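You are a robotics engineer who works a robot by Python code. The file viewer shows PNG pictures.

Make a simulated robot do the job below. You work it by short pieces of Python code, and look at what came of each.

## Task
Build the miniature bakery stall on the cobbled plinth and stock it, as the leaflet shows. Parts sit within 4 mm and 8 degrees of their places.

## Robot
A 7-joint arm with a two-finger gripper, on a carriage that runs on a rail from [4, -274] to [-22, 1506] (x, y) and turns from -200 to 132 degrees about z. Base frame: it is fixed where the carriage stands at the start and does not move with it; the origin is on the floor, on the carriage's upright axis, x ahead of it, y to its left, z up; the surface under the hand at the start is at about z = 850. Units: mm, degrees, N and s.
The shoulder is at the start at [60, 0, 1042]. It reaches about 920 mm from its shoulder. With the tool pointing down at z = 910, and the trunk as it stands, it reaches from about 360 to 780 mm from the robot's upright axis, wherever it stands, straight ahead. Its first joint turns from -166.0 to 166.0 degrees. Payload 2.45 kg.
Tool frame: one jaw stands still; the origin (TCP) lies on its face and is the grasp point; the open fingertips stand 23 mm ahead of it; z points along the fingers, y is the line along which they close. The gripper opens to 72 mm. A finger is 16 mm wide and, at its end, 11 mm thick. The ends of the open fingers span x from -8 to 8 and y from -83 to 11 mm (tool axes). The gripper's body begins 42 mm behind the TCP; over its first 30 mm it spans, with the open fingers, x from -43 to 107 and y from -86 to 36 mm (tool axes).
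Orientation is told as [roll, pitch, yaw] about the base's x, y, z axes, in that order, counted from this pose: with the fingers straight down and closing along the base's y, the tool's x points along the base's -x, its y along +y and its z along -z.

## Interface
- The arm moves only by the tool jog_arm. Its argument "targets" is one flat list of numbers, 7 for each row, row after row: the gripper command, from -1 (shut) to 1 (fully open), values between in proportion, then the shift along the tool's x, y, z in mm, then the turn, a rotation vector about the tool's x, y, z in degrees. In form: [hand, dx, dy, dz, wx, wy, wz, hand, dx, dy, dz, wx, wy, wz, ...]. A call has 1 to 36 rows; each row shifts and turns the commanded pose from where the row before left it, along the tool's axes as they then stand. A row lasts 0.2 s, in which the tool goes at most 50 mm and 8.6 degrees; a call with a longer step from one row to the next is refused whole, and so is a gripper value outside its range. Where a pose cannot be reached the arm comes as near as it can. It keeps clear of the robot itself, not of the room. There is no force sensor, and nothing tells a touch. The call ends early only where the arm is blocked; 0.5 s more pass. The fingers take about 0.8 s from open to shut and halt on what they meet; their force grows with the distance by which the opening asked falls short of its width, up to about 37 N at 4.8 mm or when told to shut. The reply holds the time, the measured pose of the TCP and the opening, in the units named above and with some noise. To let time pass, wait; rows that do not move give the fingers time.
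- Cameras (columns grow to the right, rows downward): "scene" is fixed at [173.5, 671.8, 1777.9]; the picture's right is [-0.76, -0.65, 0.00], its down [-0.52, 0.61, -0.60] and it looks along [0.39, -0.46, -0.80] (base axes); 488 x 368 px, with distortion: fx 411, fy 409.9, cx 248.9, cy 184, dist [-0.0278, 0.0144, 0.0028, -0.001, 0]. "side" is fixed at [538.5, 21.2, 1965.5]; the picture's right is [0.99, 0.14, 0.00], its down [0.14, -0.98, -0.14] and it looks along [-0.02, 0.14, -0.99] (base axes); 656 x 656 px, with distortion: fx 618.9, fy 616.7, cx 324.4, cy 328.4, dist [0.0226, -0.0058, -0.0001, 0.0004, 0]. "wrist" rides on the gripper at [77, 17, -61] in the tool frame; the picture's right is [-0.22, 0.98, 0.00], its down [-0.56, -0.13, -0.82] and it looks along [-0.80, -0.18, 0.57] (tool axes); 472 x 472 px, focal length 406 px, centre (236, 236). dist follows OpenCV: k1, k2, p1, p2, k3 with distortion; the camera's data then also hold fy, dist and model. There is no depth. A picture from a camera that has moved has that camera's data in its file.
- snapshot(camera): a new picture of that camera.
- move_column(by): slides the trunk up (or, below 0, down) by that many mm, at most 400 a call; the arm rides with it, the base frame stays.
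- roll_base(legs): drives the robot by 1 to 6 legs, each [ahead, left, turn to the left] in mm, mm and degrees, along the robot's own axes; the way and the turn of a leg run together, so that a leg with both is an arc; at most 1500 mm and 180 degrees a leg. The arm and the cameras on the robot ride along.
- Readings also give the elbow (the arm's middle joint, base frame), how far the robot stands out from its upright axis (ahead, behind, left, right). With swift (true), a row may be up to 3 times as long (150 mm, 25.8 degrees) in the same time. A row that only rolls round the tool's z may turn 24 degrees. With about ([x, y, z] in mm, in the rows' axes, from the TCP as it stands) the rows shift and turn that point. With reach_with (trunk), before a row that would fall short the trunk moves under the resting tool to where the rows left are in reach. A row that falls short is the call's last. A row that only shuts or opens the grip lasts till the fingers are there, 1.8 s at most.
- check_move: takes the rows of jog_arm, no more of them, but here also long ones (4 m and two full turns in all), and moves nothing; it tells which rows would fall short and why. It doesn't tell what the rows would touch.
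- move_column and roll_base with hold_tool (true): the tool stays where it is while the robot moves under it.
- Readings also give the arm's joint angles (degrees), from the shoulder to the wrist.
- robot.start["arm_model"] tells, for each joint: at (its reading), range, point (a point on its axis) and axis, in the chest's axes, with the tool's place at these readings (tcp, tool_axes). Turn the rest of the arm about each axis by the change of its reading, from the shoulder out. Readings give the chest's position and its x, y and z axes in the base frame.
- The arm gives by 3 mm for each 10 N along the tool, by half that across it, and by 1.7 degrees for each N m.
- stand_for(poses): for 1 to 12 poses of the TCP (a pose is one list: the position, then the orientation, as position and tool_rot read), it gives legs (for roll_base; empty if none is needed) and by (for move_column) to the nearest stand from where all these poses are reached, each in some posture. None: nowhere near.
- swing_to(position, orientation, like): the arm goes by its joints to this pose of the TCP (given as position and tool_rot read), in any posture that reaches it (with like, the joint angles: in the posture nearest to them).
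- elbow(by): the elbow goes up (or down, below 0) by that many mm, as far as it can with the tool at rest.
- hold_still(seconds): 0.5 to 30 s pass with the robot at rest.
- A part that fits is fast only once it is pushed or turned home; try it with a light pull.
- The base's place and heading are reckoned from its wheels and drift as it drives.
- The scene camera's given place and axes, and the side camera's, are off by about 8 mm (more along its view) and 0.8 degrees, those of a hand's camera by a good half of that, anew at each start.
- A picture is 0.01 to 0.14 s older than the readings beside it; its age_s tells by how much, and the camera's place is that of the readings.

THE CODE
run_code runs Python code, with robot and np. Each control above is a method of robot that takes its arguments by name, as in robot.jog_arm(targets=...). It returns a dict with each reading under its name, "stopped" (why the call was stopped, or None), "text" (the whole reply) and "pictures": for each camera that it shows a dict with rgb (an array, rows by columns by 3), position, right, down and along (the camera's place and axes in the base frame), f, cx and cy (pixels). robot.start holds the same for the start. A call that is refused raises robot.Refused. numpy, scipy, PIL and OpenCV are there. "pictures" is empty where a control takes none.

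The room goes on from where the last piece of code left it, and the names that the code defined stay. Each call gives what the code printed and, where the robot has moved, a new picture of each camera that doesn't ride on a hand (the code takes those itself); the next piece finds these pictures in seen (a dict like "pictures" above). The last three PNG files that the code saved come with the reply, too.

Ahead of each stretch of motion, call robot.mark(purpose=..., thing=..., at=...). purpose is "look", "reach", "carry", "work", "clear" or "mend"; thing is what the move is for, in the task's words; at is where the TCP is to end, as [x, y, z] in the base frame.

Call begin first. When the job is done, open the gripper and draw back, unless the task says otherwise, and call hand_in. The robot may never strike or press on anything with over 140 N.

Request:
begin()

```text
The code runs in /workdir/runs/start0.
time_s: 0.0
position: [396.0, 69.3, 1103.9]
tool_rot: [0.0, 0.0, 0.0]
width: 71.7
joint angles: [14.8, 3.1, 27.5, 123.3, -18.8, 63.2, -3.4]
elbow: [117.8, 1.6, 1444.1]
trunk travel left (down, up): [-525.0, 65.0]
robot x, y, heading: [0.7, -2.0, -0.2]
stands out: [451.0, 228.0, 1718.0, 486.0]
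chest position: [0.4, 0.3, 1043.5]
chest axes: [[1.0, 0.0, 0.0], [0.0, 1.0, 0.0], [0.0, 0.0, 1.0]]
at 0 s; pictures: scene, side
```

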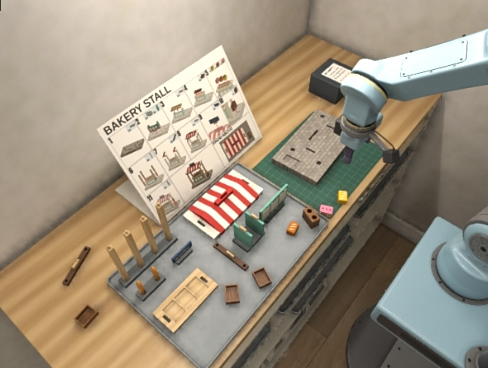

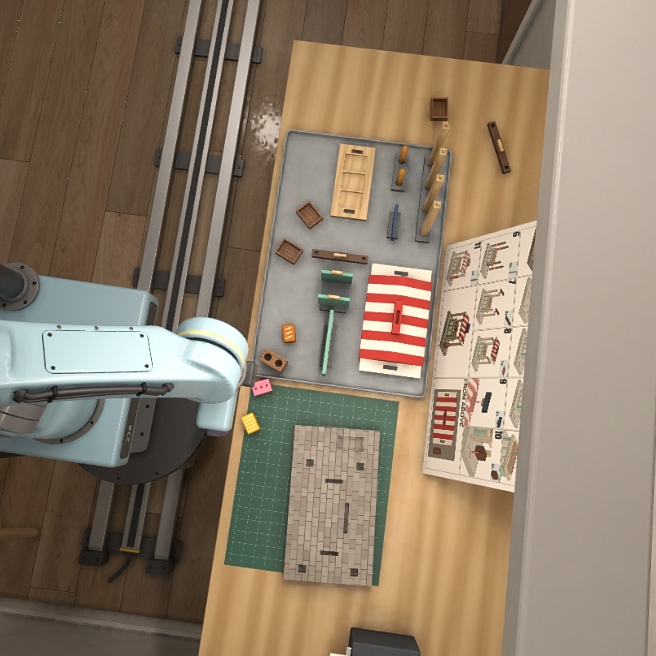

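```python
import cv2, json
from PIL import Image
s=robot.start
print(s.keys())
for k,v in s.items():
    if k not in('pictures',): print(k, v)
for k,p in s['pictures'].items():
    print(k,{a:(b if a!='rgb' else b.shape) for a,b in p.items()})
def save(name,img,scale=1,crop=None):
    im=Image.fromarray(img)
    if crop: im=im.crop(crop)
    if scale!=1: im=im.resize((int(im.width*scale),int(im.height*scale)),Image.LANCZOS)
    im.save(name)
w=robot.snapshot(camera='wrist')
print({a:b for a,b in w.items() if a!='pictures'})
print({a:(b if a!='rgb' else b.shape) for a,b in w['pictures']['wrist'].items()})
save('a.png',s['pictures']['scene']['rgb'],6,(90,35,280,225))
save('b.png',s['pictures']['side']['rgb'],4,(230,85,530,410))
save('c.png',w['pictures']['wrist']['rgb'],2)
```

```text
dict_keys(['stopped', 'text', 'time_s', 'position', 'tool_rot', 'width', 'joint angles', 'elbow', 'trunk travel left (down, up)', 'robot x, y, heading', 'stands out', 'chest position', 'chest axes', 'pictures', 'arm_model'])
stopped None
text time_s: 0.0
position: [396.0, 69.3, 1103.9]
tool_rot: [0.0, 0.0, 0.0]
width: 71.7
joint angles: [14.8, 3.1, 27.5, 123.3, -18.8, 63.2, -3.4]
elbow: [117.8, 1.6, 1444.1]
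trunk travel left (down, up): [-525.0, 65.0]
robot x, y, heading: [0.7, -2.0, -0.2]
stands out: [451.0, 228.0, 1718.0, 486.0]
chest position: [0.4, 0.3, 1043.5]
chest axes: [[1.0, 0.0, 0.0], [0.0, 1.0, 0.0], [0.0, 0.0, 1.0]]
time_s 0.0
position [396.0, 69.3, 1103.9]
tool_rot [0.0, 0.0, 0.0]
width 71.7
joint angles [14.8, 3.1, 27.5, 123.3, -18.8, 63.2, -3.4]
elbow [117.8, 1.6, 1444.1]
trunk travel left (down, up) [-525.0, 65.0]
robot x, y, heading [0.7, -2.0, -0.2]
stands out [451.0, 228.0, 1718.0, 486.0]
chest position [0.4, 0.3, 1043.5]
chest axes [[1.0, 0.0, 0.0], [0.0, 1.0, 0.0], [0.0, 0.0, 1.0]]
arm_model {'at': [14.77, 3.15, 27.47, 123.28, -18.84, 63.15, -3.38], 'range': [[-164.0, 164.0], [-84.0, 118.0], [-147.0, 147.0], [2.0, 147.0], [-164.0, 164.0], [-164.0, 164.0], [-172.0, 172.0]], 'point': [[60.0, 0.0, -168.4], [60.0, 0.0, 0.0], [66.5, -1.7, 121.6], [118.8, 2.8, 403.4], [222.4, 26.9, 373.3], [395.5, 69.1, 243.6], [395.5, 69.2, 173.6]], 'axis': [[0.0, 0.0, -1.0], [0.2549, 0.967, 0.0], [0.0531, -0.014, 0.9985], [-0.2193, 0.9753, 0.0253], [0.7853, 0.1919, -0.5886], [0.0512, 0.8648, -0.4996], [0.0001, 0.0007, -1.0]], 'slides': [False, False, False, False, False, False, False], 'tcp': [395.6, 69.3, 62.0], 'tool_axes': [[-1.0, 0.0001, -0.0001], [0.0001, 1.0, 0.0007], [0.0001, 0.0007, -1.0]]}
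scene {'position': array([ 173.5,  671.8, 1777.9]), 'right': array([-0.7601, -0.6498,  0.    ]), 'down': array([-0.5174,  0.6052, -0.605 ]), 'along': array([ 0.3931, -0.4599, -0.7962]), 'f': 411.0, 'cx': 248.9, 'cy': 184.0, 'fy': 409.9, 'dist': array([-0.0278,  0.0144,  0.0028, -0.001 ,  0.    ]), 'model': 'radial', 'age_s': 0.079, 'rgb': (368, 488, 3)}
wrist {'position': array([ 317.4,   88.1, 1164.9]), 'right': array([0.2165, 0.9763, 0.0012]), 'down': array([ 0.5604, -0.1254,  0.8188]), 'along': array([ 0.7995, -0.1765, -0.5742]), 'f': 405.7, 'cx': 236.0, 'cy': 236.0, 'age_s': 0.031, 'rgb': (472, 472, 3)}
side {'position': array([ 538.5,   21.2, 1965.5]), 'right': array([0.9904, 0.1381, 0.    ]), 'down': array([ 0.1367, -0.9802, -0.1434]), 'along': array([-0.0198,  0.142 , -0.9897]), 'f': 618.9, 'cx': 324.4, 'cy': 328.4, 'fy': 616.7, 'dist': array([ 0.0226, -0.0058, -0.0001,  0.0004,  0.    ]), 'model': 'radial', 'age_s': 0.086, 'rgb': (656, 656, 3)}
{'stopped': None, 'text': 'taken', 'taken': ''}
{'position': array([ 317.4,   88.1, 1164.9]), 'right': array([0.2165, 0.9763, 0.0012]), 'down': array([ 0.5604, -0.1254,  0.8188]), 'along': array([ 0.7995, -0.1765, -0.5742]), 'f': 405.7, 'cx': 236.0, 'cy': 236.0, 'age_s': 0.031, 'rgb': (472, 472, 3)}
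at 0 s; pictures: a.png, b.png, c.png
```

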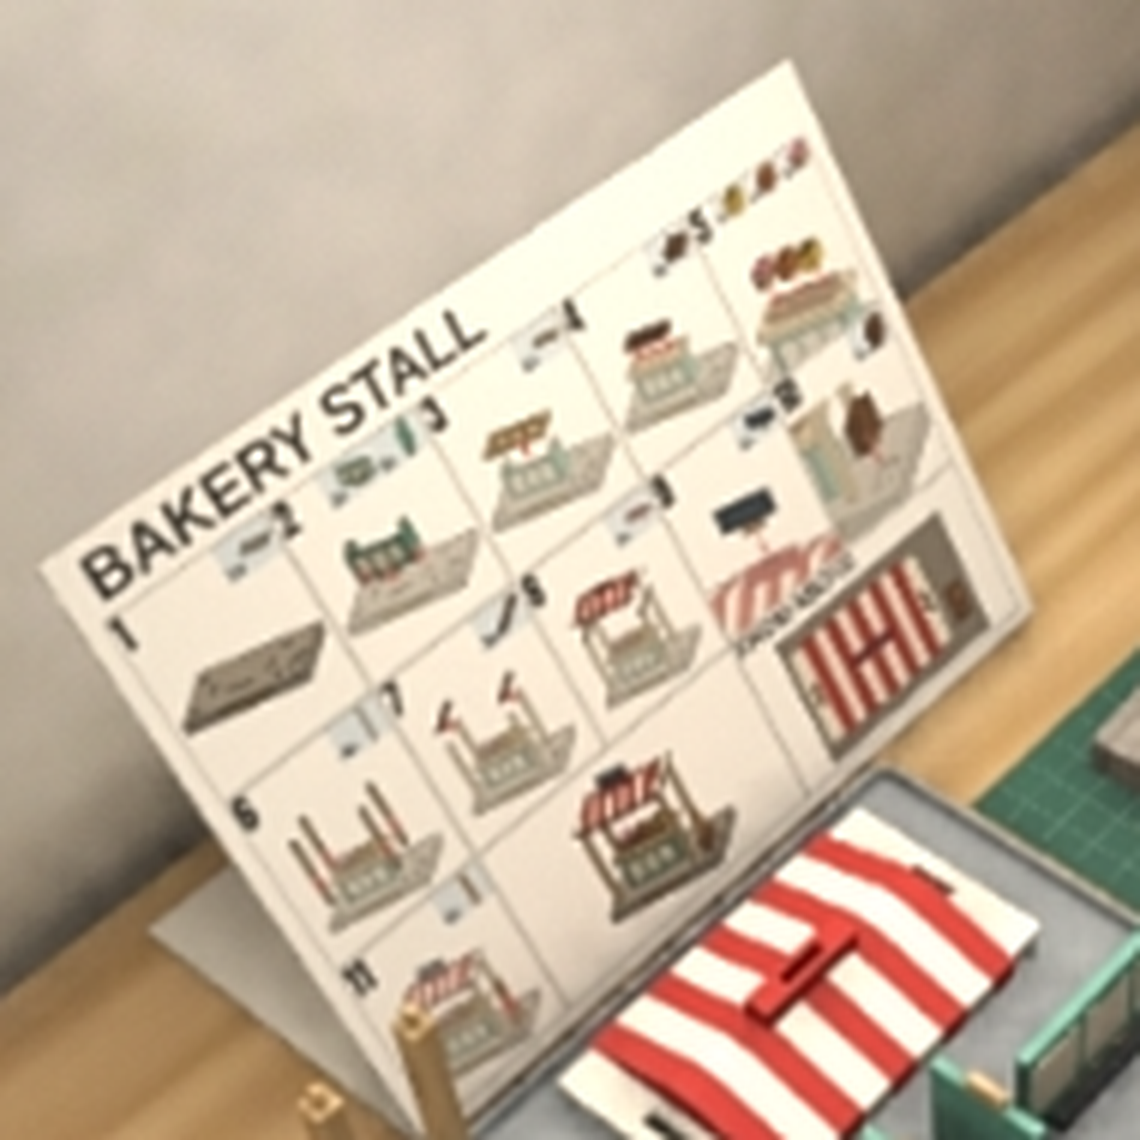

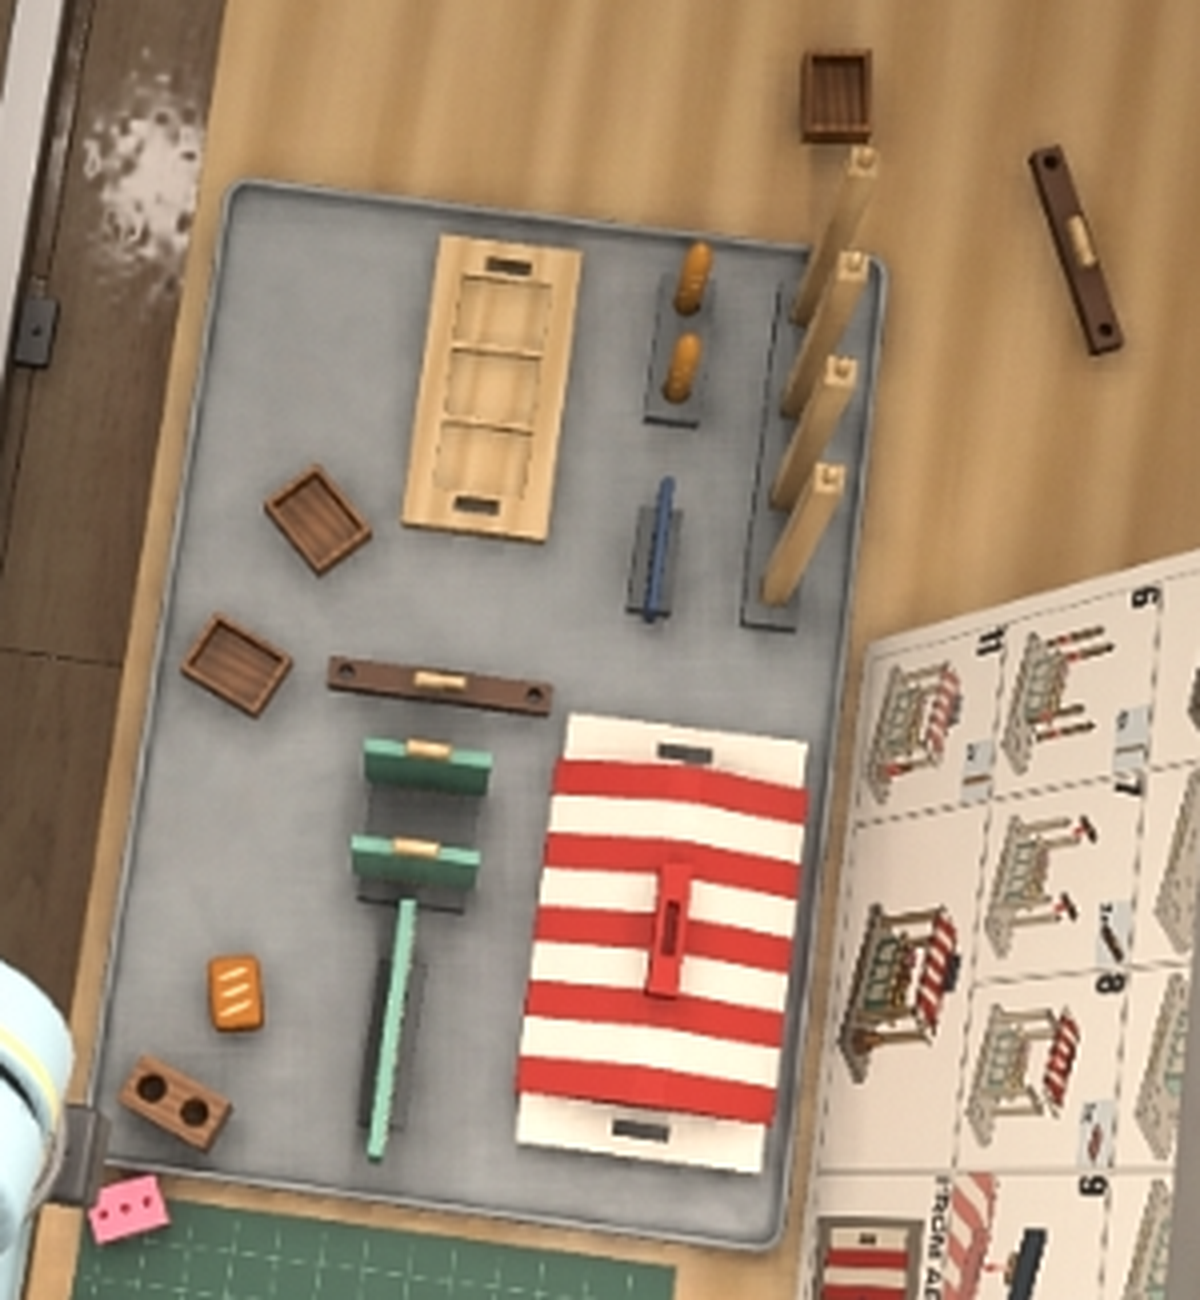

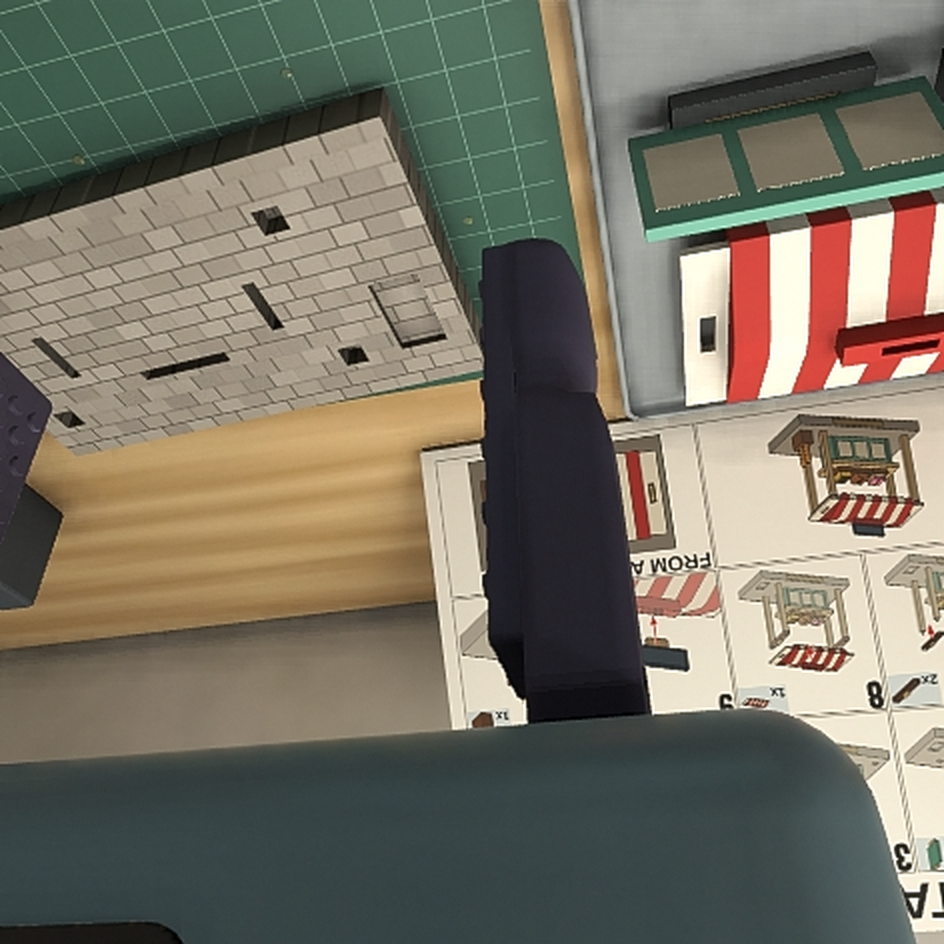

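```python
def snap(cam,n=1):
    ps=[robot.snapshot(camera=cam)['pictures'][cam] for _ in range(n)]
    p=dict(ps[-1])
    if n>1:
        p['rgb']=np.clip(np.mean([q['rgb'].astype(float) for q in ps],0)+.5,0,255).astype(np.uint8)
        for k in('position','right','down','along'): p[k]=np.mean([q[k] for q in ps],0)
    return p
import time
t=time.time()
SC0=snap('scene',8); SD0=snap('side',8); W0=snap('wrist',8)
print(time.time()-t)
save('a.png',W0['rgb'][::-1,::-1],5,(0,20,270,280))
src=np.float32([[96.5,129.5],[221.5,45],[262,137],[163,227]])
Hm=cv2.getPerspectiveTransform(src,np.float32([[0,0],[1400,0],[1400,1000],[0,1000]]))
Image.fromarray(cv2.warpPerspective(SC0['rgb'],Hm,(1400,1000),flags=cv2.INTER_CUBIC)).save('b.png')
save('c.png',np.rot90(SD0['rgb'][215:500,415:545],1),5)
```

```text
10.319234609603882
at 0 s; pictures: a.png, b.png, c.png
```

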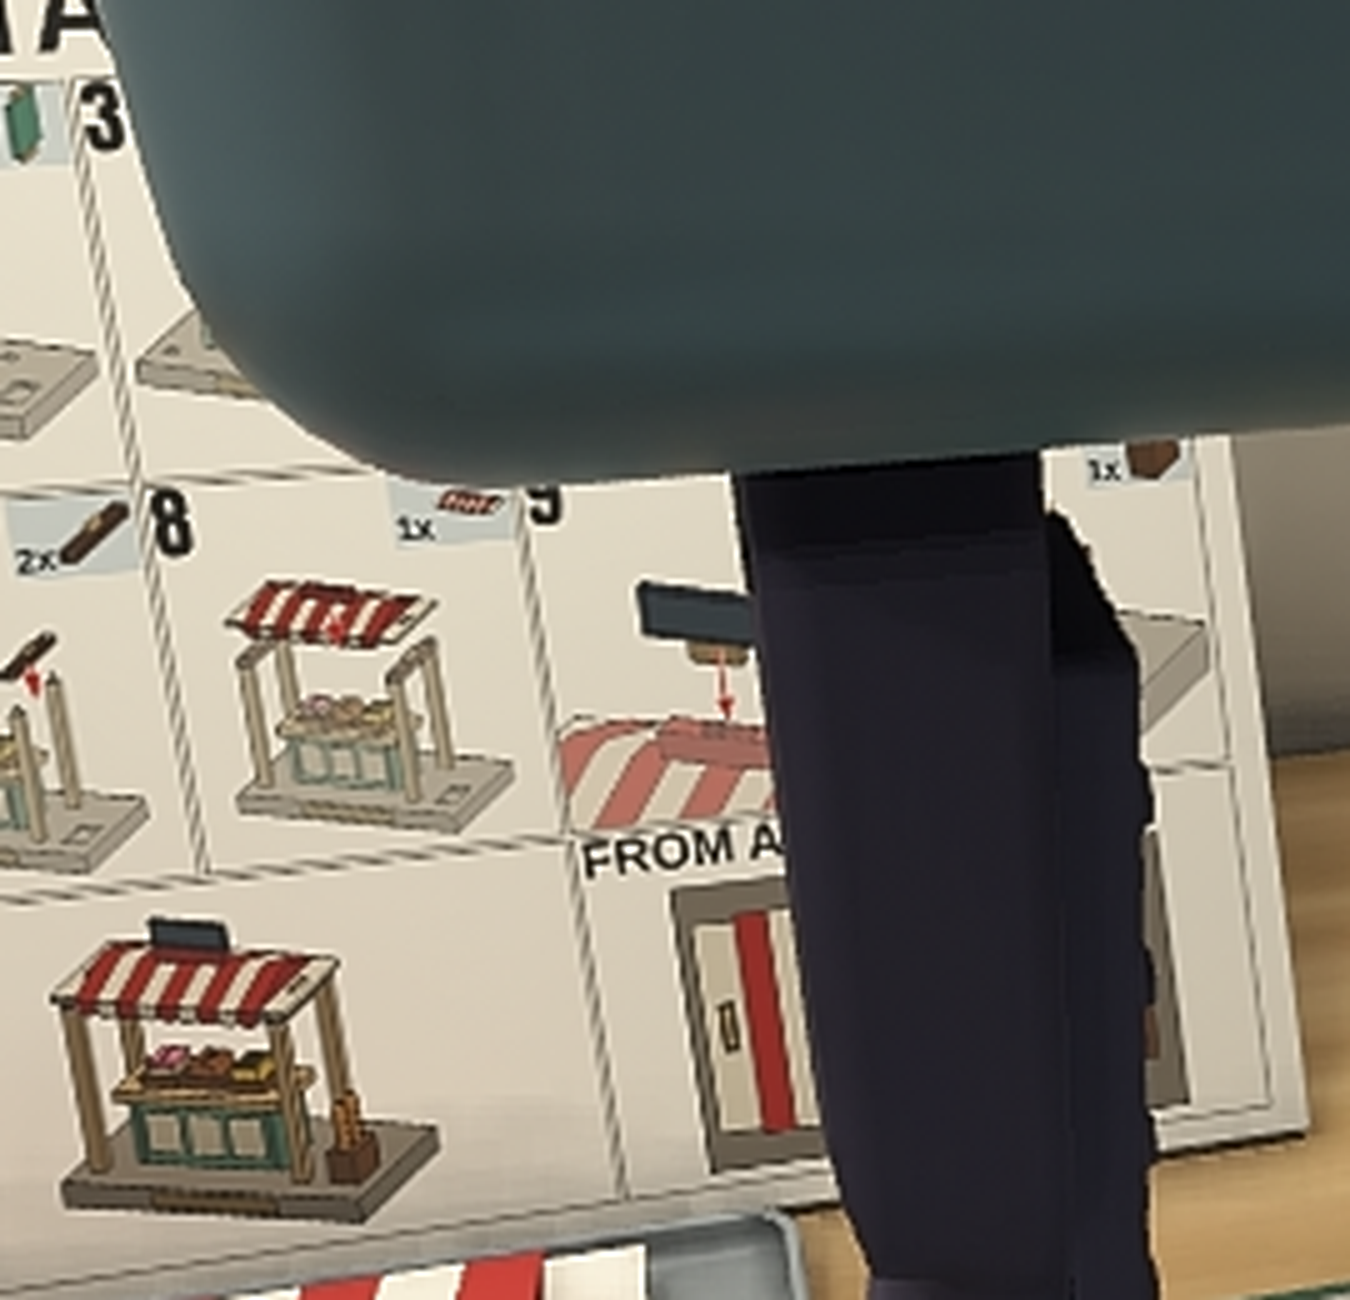

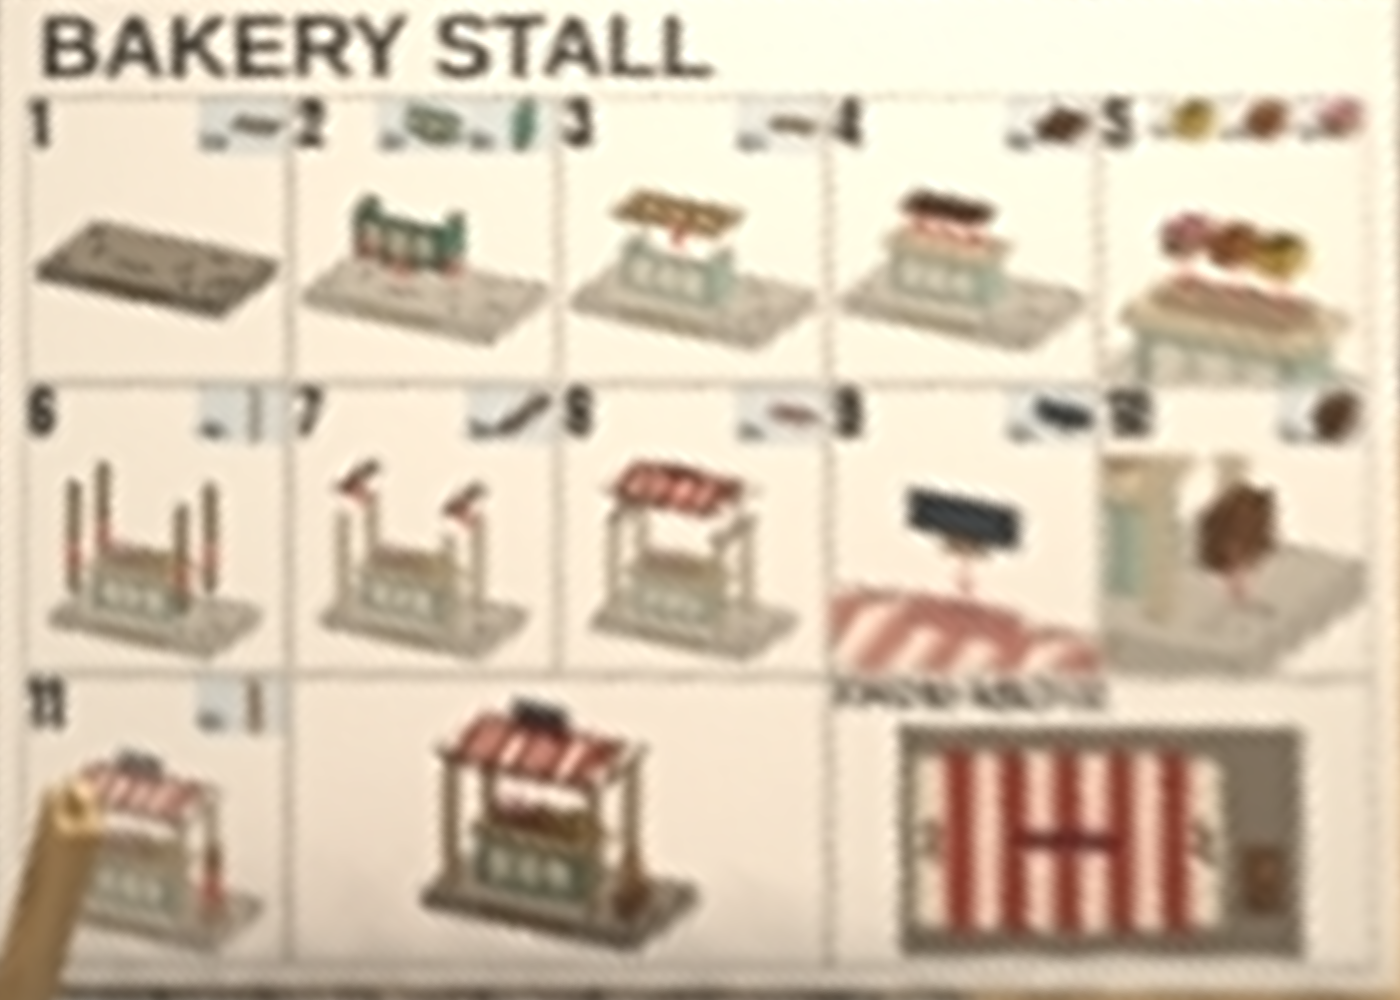

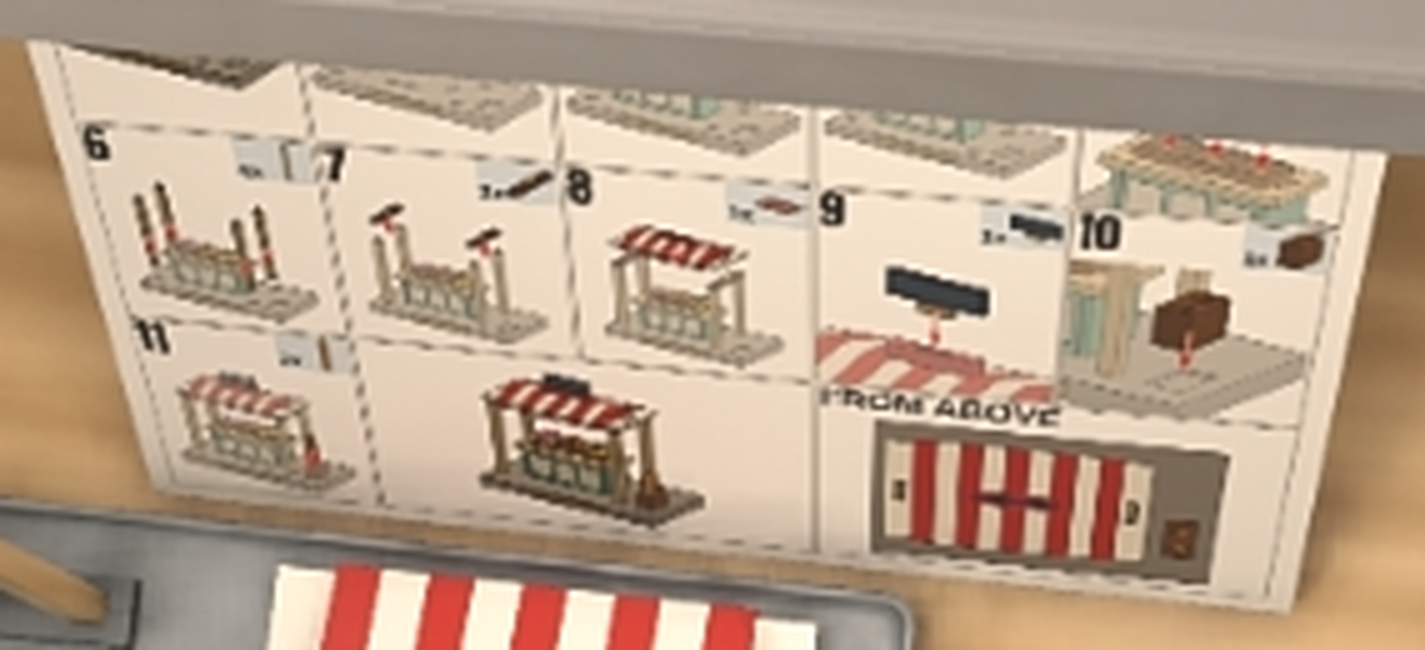

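```python
from scipy.spatial.transform import Rotation as Rot
from scipy.optimize import least_squares
from PIL import ImageDraw, ImageFont
np.set_printoptions(precision=2,suppress=True,linewidth=160)
def camR(p):
    M=np.array([p['right'],p['down'],p['along']],float)
    U,_,Vt=np.linalg.svd(M); return U@Vt
def proj(p,X):
    X=np.asarray(X,float); sh=X.shape[:-1]; X=X.reshape(-1,3)
    c=(X-p['position'])@camR(p).T
    x=c[:,0]/c[:,2]; y=c[:,1]/c[:,2]
    if 'dist' in p:
        k1,k2,p1,p2,k3=p['dist']; r2=x*x+y*y; g=1+k1*r2+k2*r2*r2+k3*r2**3
        x,y=x*g+2*p1*x*y+p2*(r2+2*x*x), y*g+p1*(r2+2*y*y)+2*p2*x*y
    return np.stack([p['f']*x+p['cx'],p.get('fy',p['f'])*y+p['cy']],-1).reshape(sh+(2,))
# pixel convention: continuous coords, pixel i spans [i,i+1]
def ray(p,uv):
    uv=np.asarray(uv,float).reshape(-1,2)
    xd=(uv[:,0]-p['cx'])/p['f']; yd=(uv[:,1]-p['cy'])/p.get('fy',p['f'])
    x,y=xd.copy(),yd.copy()
    if 'dist' in p:
        k1,k2,p1,p2,k3=p['dist']
        for _ in range(10):
            r2=x*x+y*y; g=1+k1*r2+k2*r2*r2+k3*r2**3
            x=(xd-2*p1*x*y-p2*(r2+2*x*x))/g; y=(yd-p1*(r2+2*y*y)-2*p2*x*y)/g
    d=np.stack([x,y,np.ones_like(x)],-1)@camR(p)
    return d/np.linalg.norm(d,axis=1,keepdims=True)
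def onz(p,uv,z):
    d=ray(p,uv); t=(z-p['position'][2])/d[:,2]
    return (p['position']+d*t[:,None]).squeeze()
def tri(obs):
    A=np.zeros((3,3));b=np.zeros(3)
    for p,uv in obs:
        d=ray(p,uv)[0]; M=np.eye(3)-np.outer(d,d); A+=M; b+=M@p['position']
    X=np.linalg.solve(A,b)
    return X,[float(np.linalg.norm(proj(p,X)-uv)) for p,uv in obs]
try: FONT=ImageFont.load_default(size=14)
except: FONT=ImageFont.load_default()
def zoom(p,box,sc,name=None,step=10,pts=None,lines=None):
    img=p['rgb'] if isinstance(p,dict) else p
    x0,y0,x1,y1=box
    im=Image.fromarray(img).crop(box).resize((int((x1-x0)*sc),int((y1-y0)*sc)),Image.BICUBIC)
    d=ImageDraw.Draw(im)
    if step:
        for x in range(-(-x0//step)*step,x1,step):
            d.line([((x-x0)*sc,0),((x-x0)*sc,8)],fill=(255,255,0)); d.text(((x-x0)*sc+2,8),str(x),fill=(255,255,0),font=FONT)
            for y in range(-(-y0//step)*step,y1,step):
                d.ellipse([(x-x0)*sc-1,(y-y0)*sc-1,(x-x0)*sc+1,(y-y0)*sc+1],fill=(0,255,255))
        for y in range(-(-y0//step)*step,y1,step):
            d.line([(0,(y-y0)*sc),(8,(y-y0)*sc)],fill=(255,255,0)); d.text((10,(y-y0)*sc-7),str(y),fill=(255,255,0),font=FONT)
    if pts is not None:
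        for u,v in np.reshape(pts,(-1,2)):
            a,b=(u-x0)*sc,(v-y0)*sc; d.line([(a-5,b),(a+5,b)],fill=(255,0,255)); d.line([(a,b-5),(a,b+5)],fill=(255,0,255))
    if lines is not None:
        for L in lines:
            d.line([((u-x0)*sc,(v-y0)*sc) for u,v in L],fill=(255,0,255))
    if name: im.save(name)
    return im
def rectify(p,xr,yr,z,sc,name=None,step=20):
    # top view, right=+x, up=+y
    xs=xr[0]+(np.arange(int((xr[1]-xr[0])*sc))+.5)/sc; ys=yr[1]-(np.arange(int((yr[1]-yr[0])*sc))+.5)/sc
    X,Y=np.meshgrid(xs,ys); uv=proj(p,np.stack([X,Y,np.full_like(X,z)],-1)).astype(np.float32)-.5
    im=Image.fromarray(cv2.remap(p['rgb'],uv[...,0],uv[...,1],cv2.INTER_CUBIC))
    if step:
        d=ImageDraw.Draw(im)
        for x in range(-(-int(xr[0])//step)*step,int(xr[1]),step):
            d.text(((x-xr[0])*sc+2,2),str(x),fill=(255,255,0),font=FONT)
            for y in range(-(-int(yr[0])//step)*step,int(yr[1]),step):
                a,b=(x-xr[0])*sc,(yr[1]-y)*sc; d.ellipse([a-1,b-1,a+1,b+1],fill=(0,255,255))
        for y in range(-(-int(yr[0])//step)*step,int(yr[1]),step): d.text((2,(yr[1]-y)*sc-7),str(y),fill=(255,255,0),font=FONT)
    if name: im.save(name)
    return im
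rectify(SD0,(340,900),(-340,700),855,1.4,'a.png',step=50)
zoom(SC0,(50,160,360,368),4.5,'b.png',step=20)
zoom(W0,(0,20,260,240),5.5,'c.png',step=20)
```

```text
at 0 s; pictures: a.png, b.png, c.png
```

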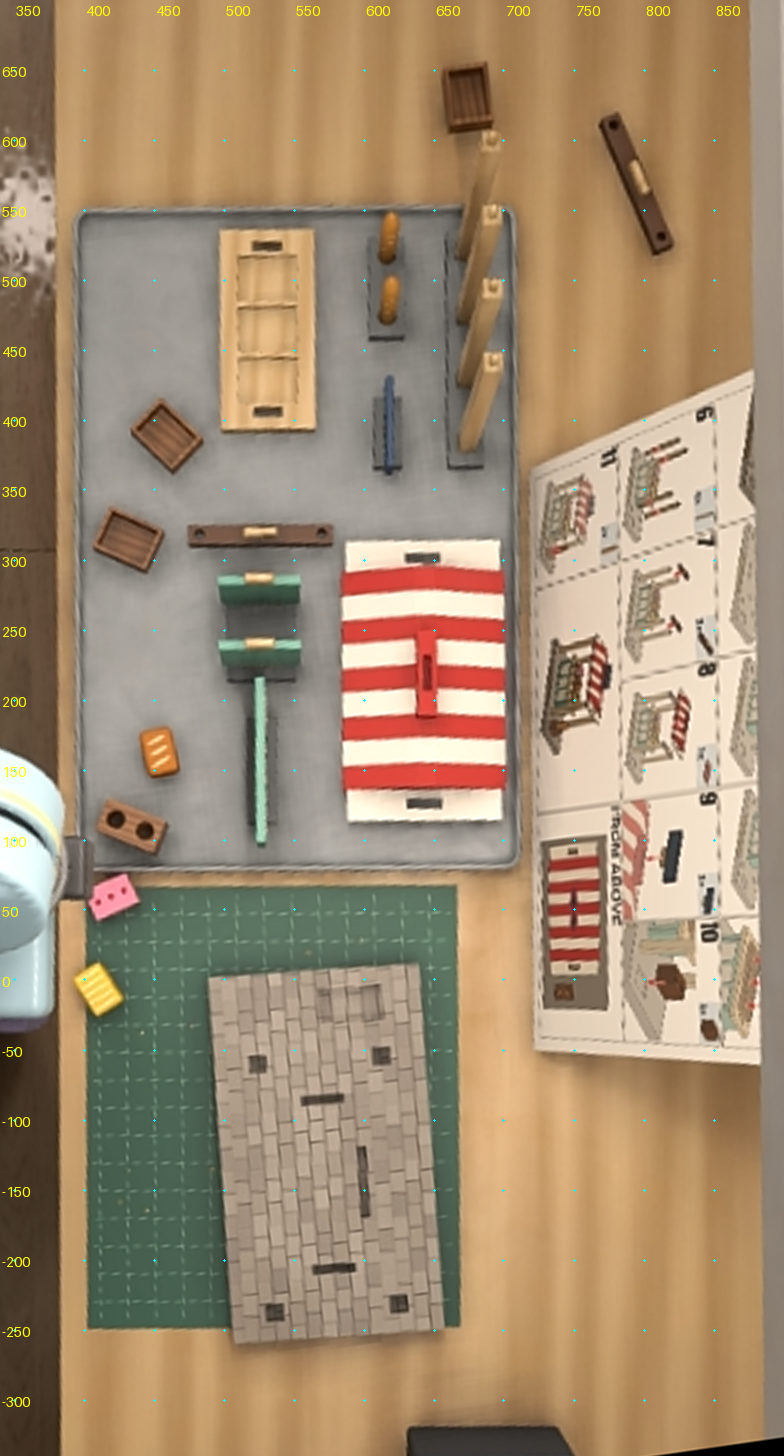

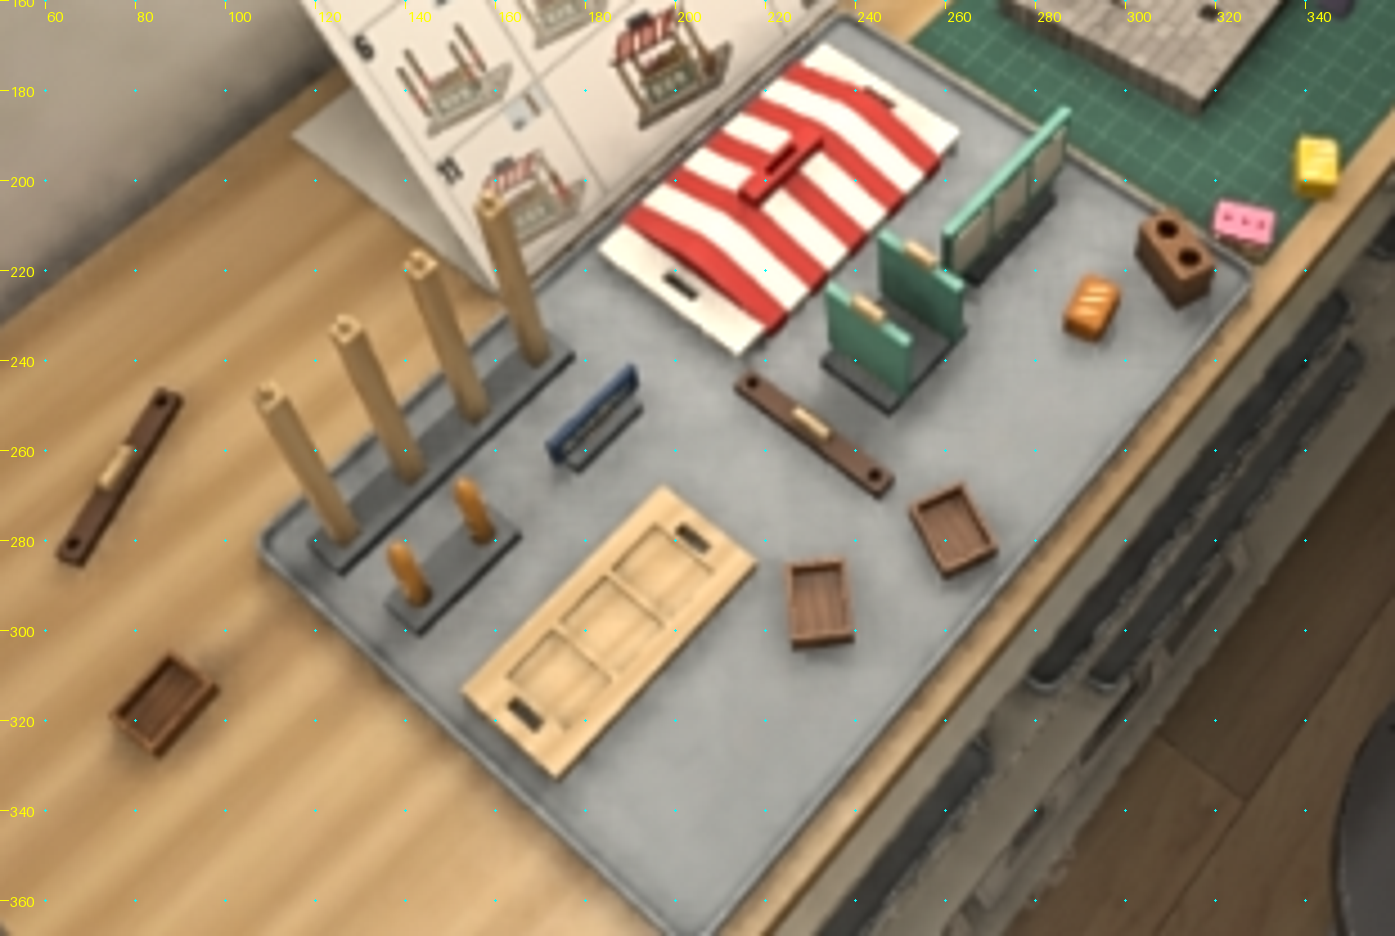

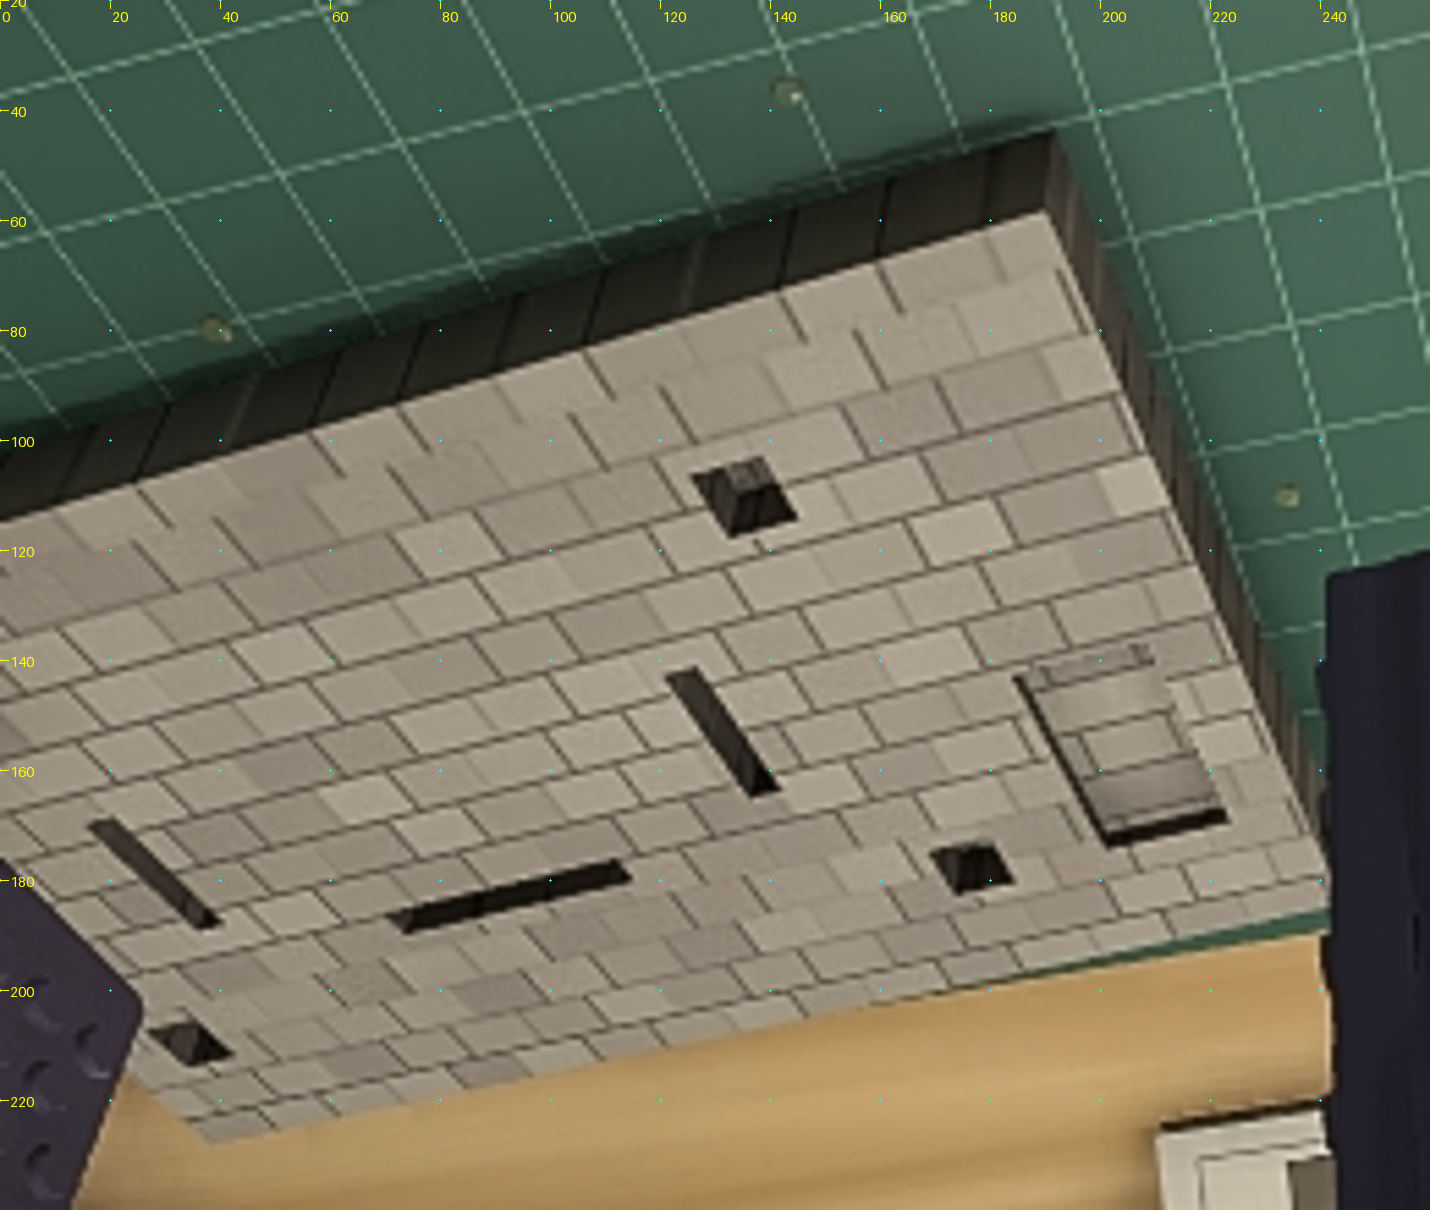

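```python
zoom(SD0,(215,370,410,600),6,'a.png',step=10)
zoom(SC0,(245,95,395,235),9,'b.png',step=10)
zoom(W0,(272,0,472,220),6,'c.png',step=10)
```

```text
at 0 s; pictures: a.png, b.png, c.png
```

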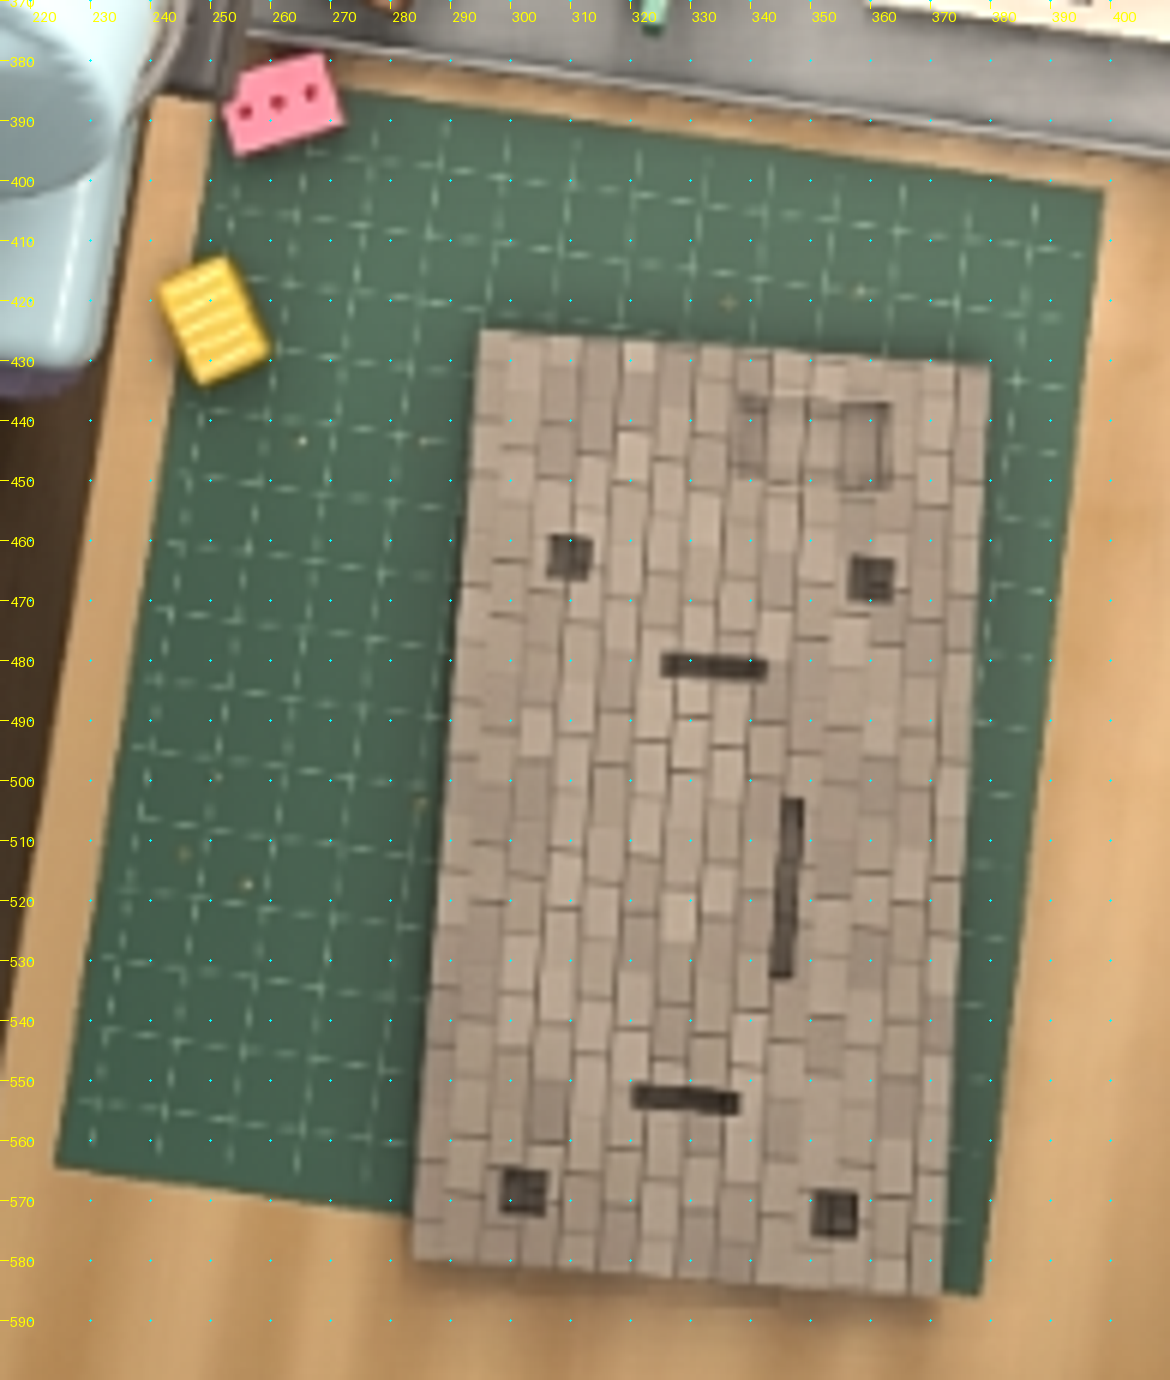

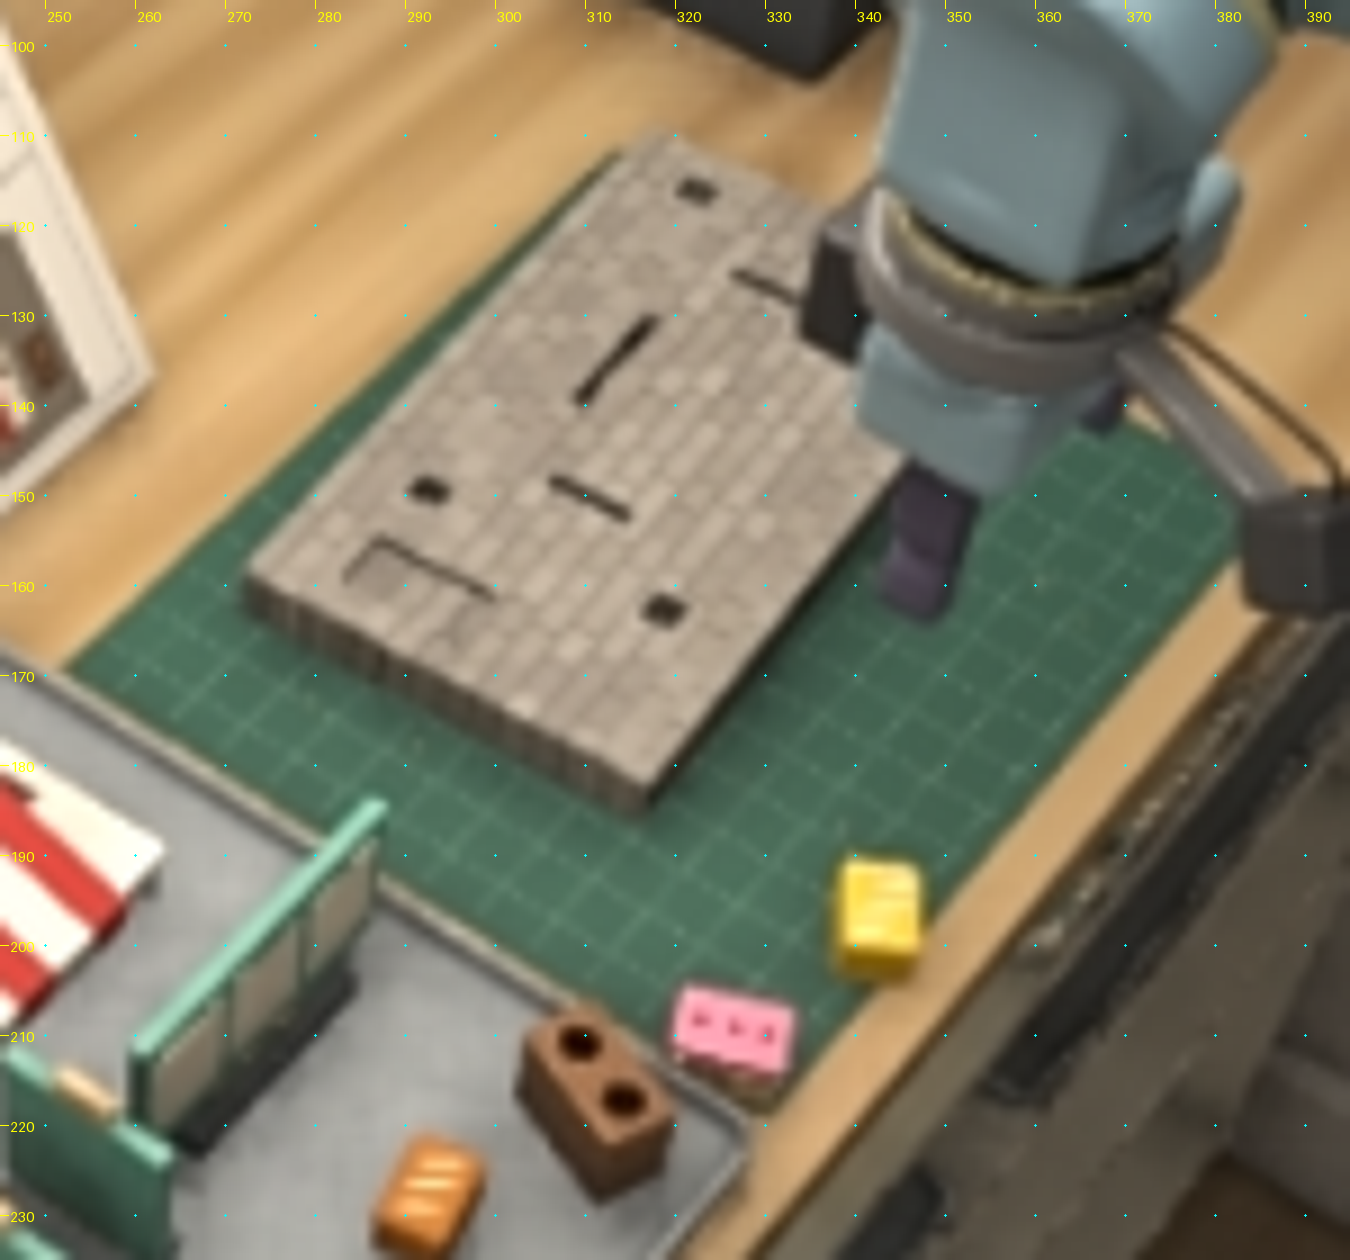

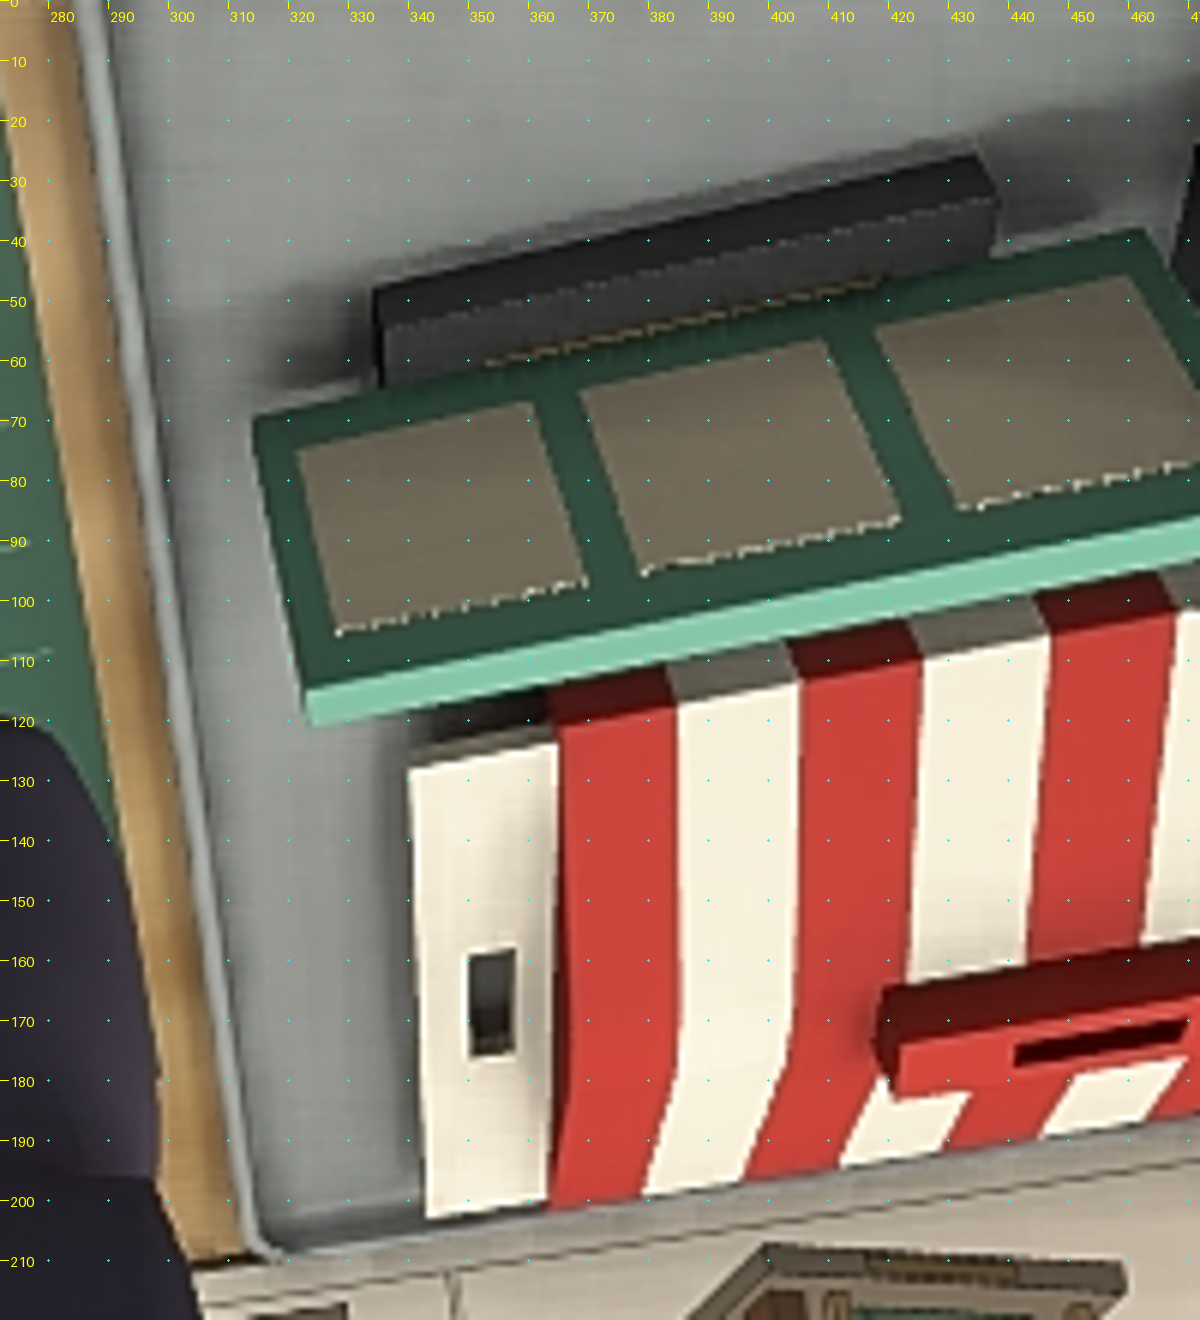

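```python
zoom(SD0,(250,235,440,405),7.5,'a.png',step=10)
zoom(SD0,(320,90,520,255),7,'b.png',step=10)
zoom(SC0,(175,160,335,310),9,'c.png',step=10)
```

```text
at 0 s; pictures: a.png, b.png, c.png
```

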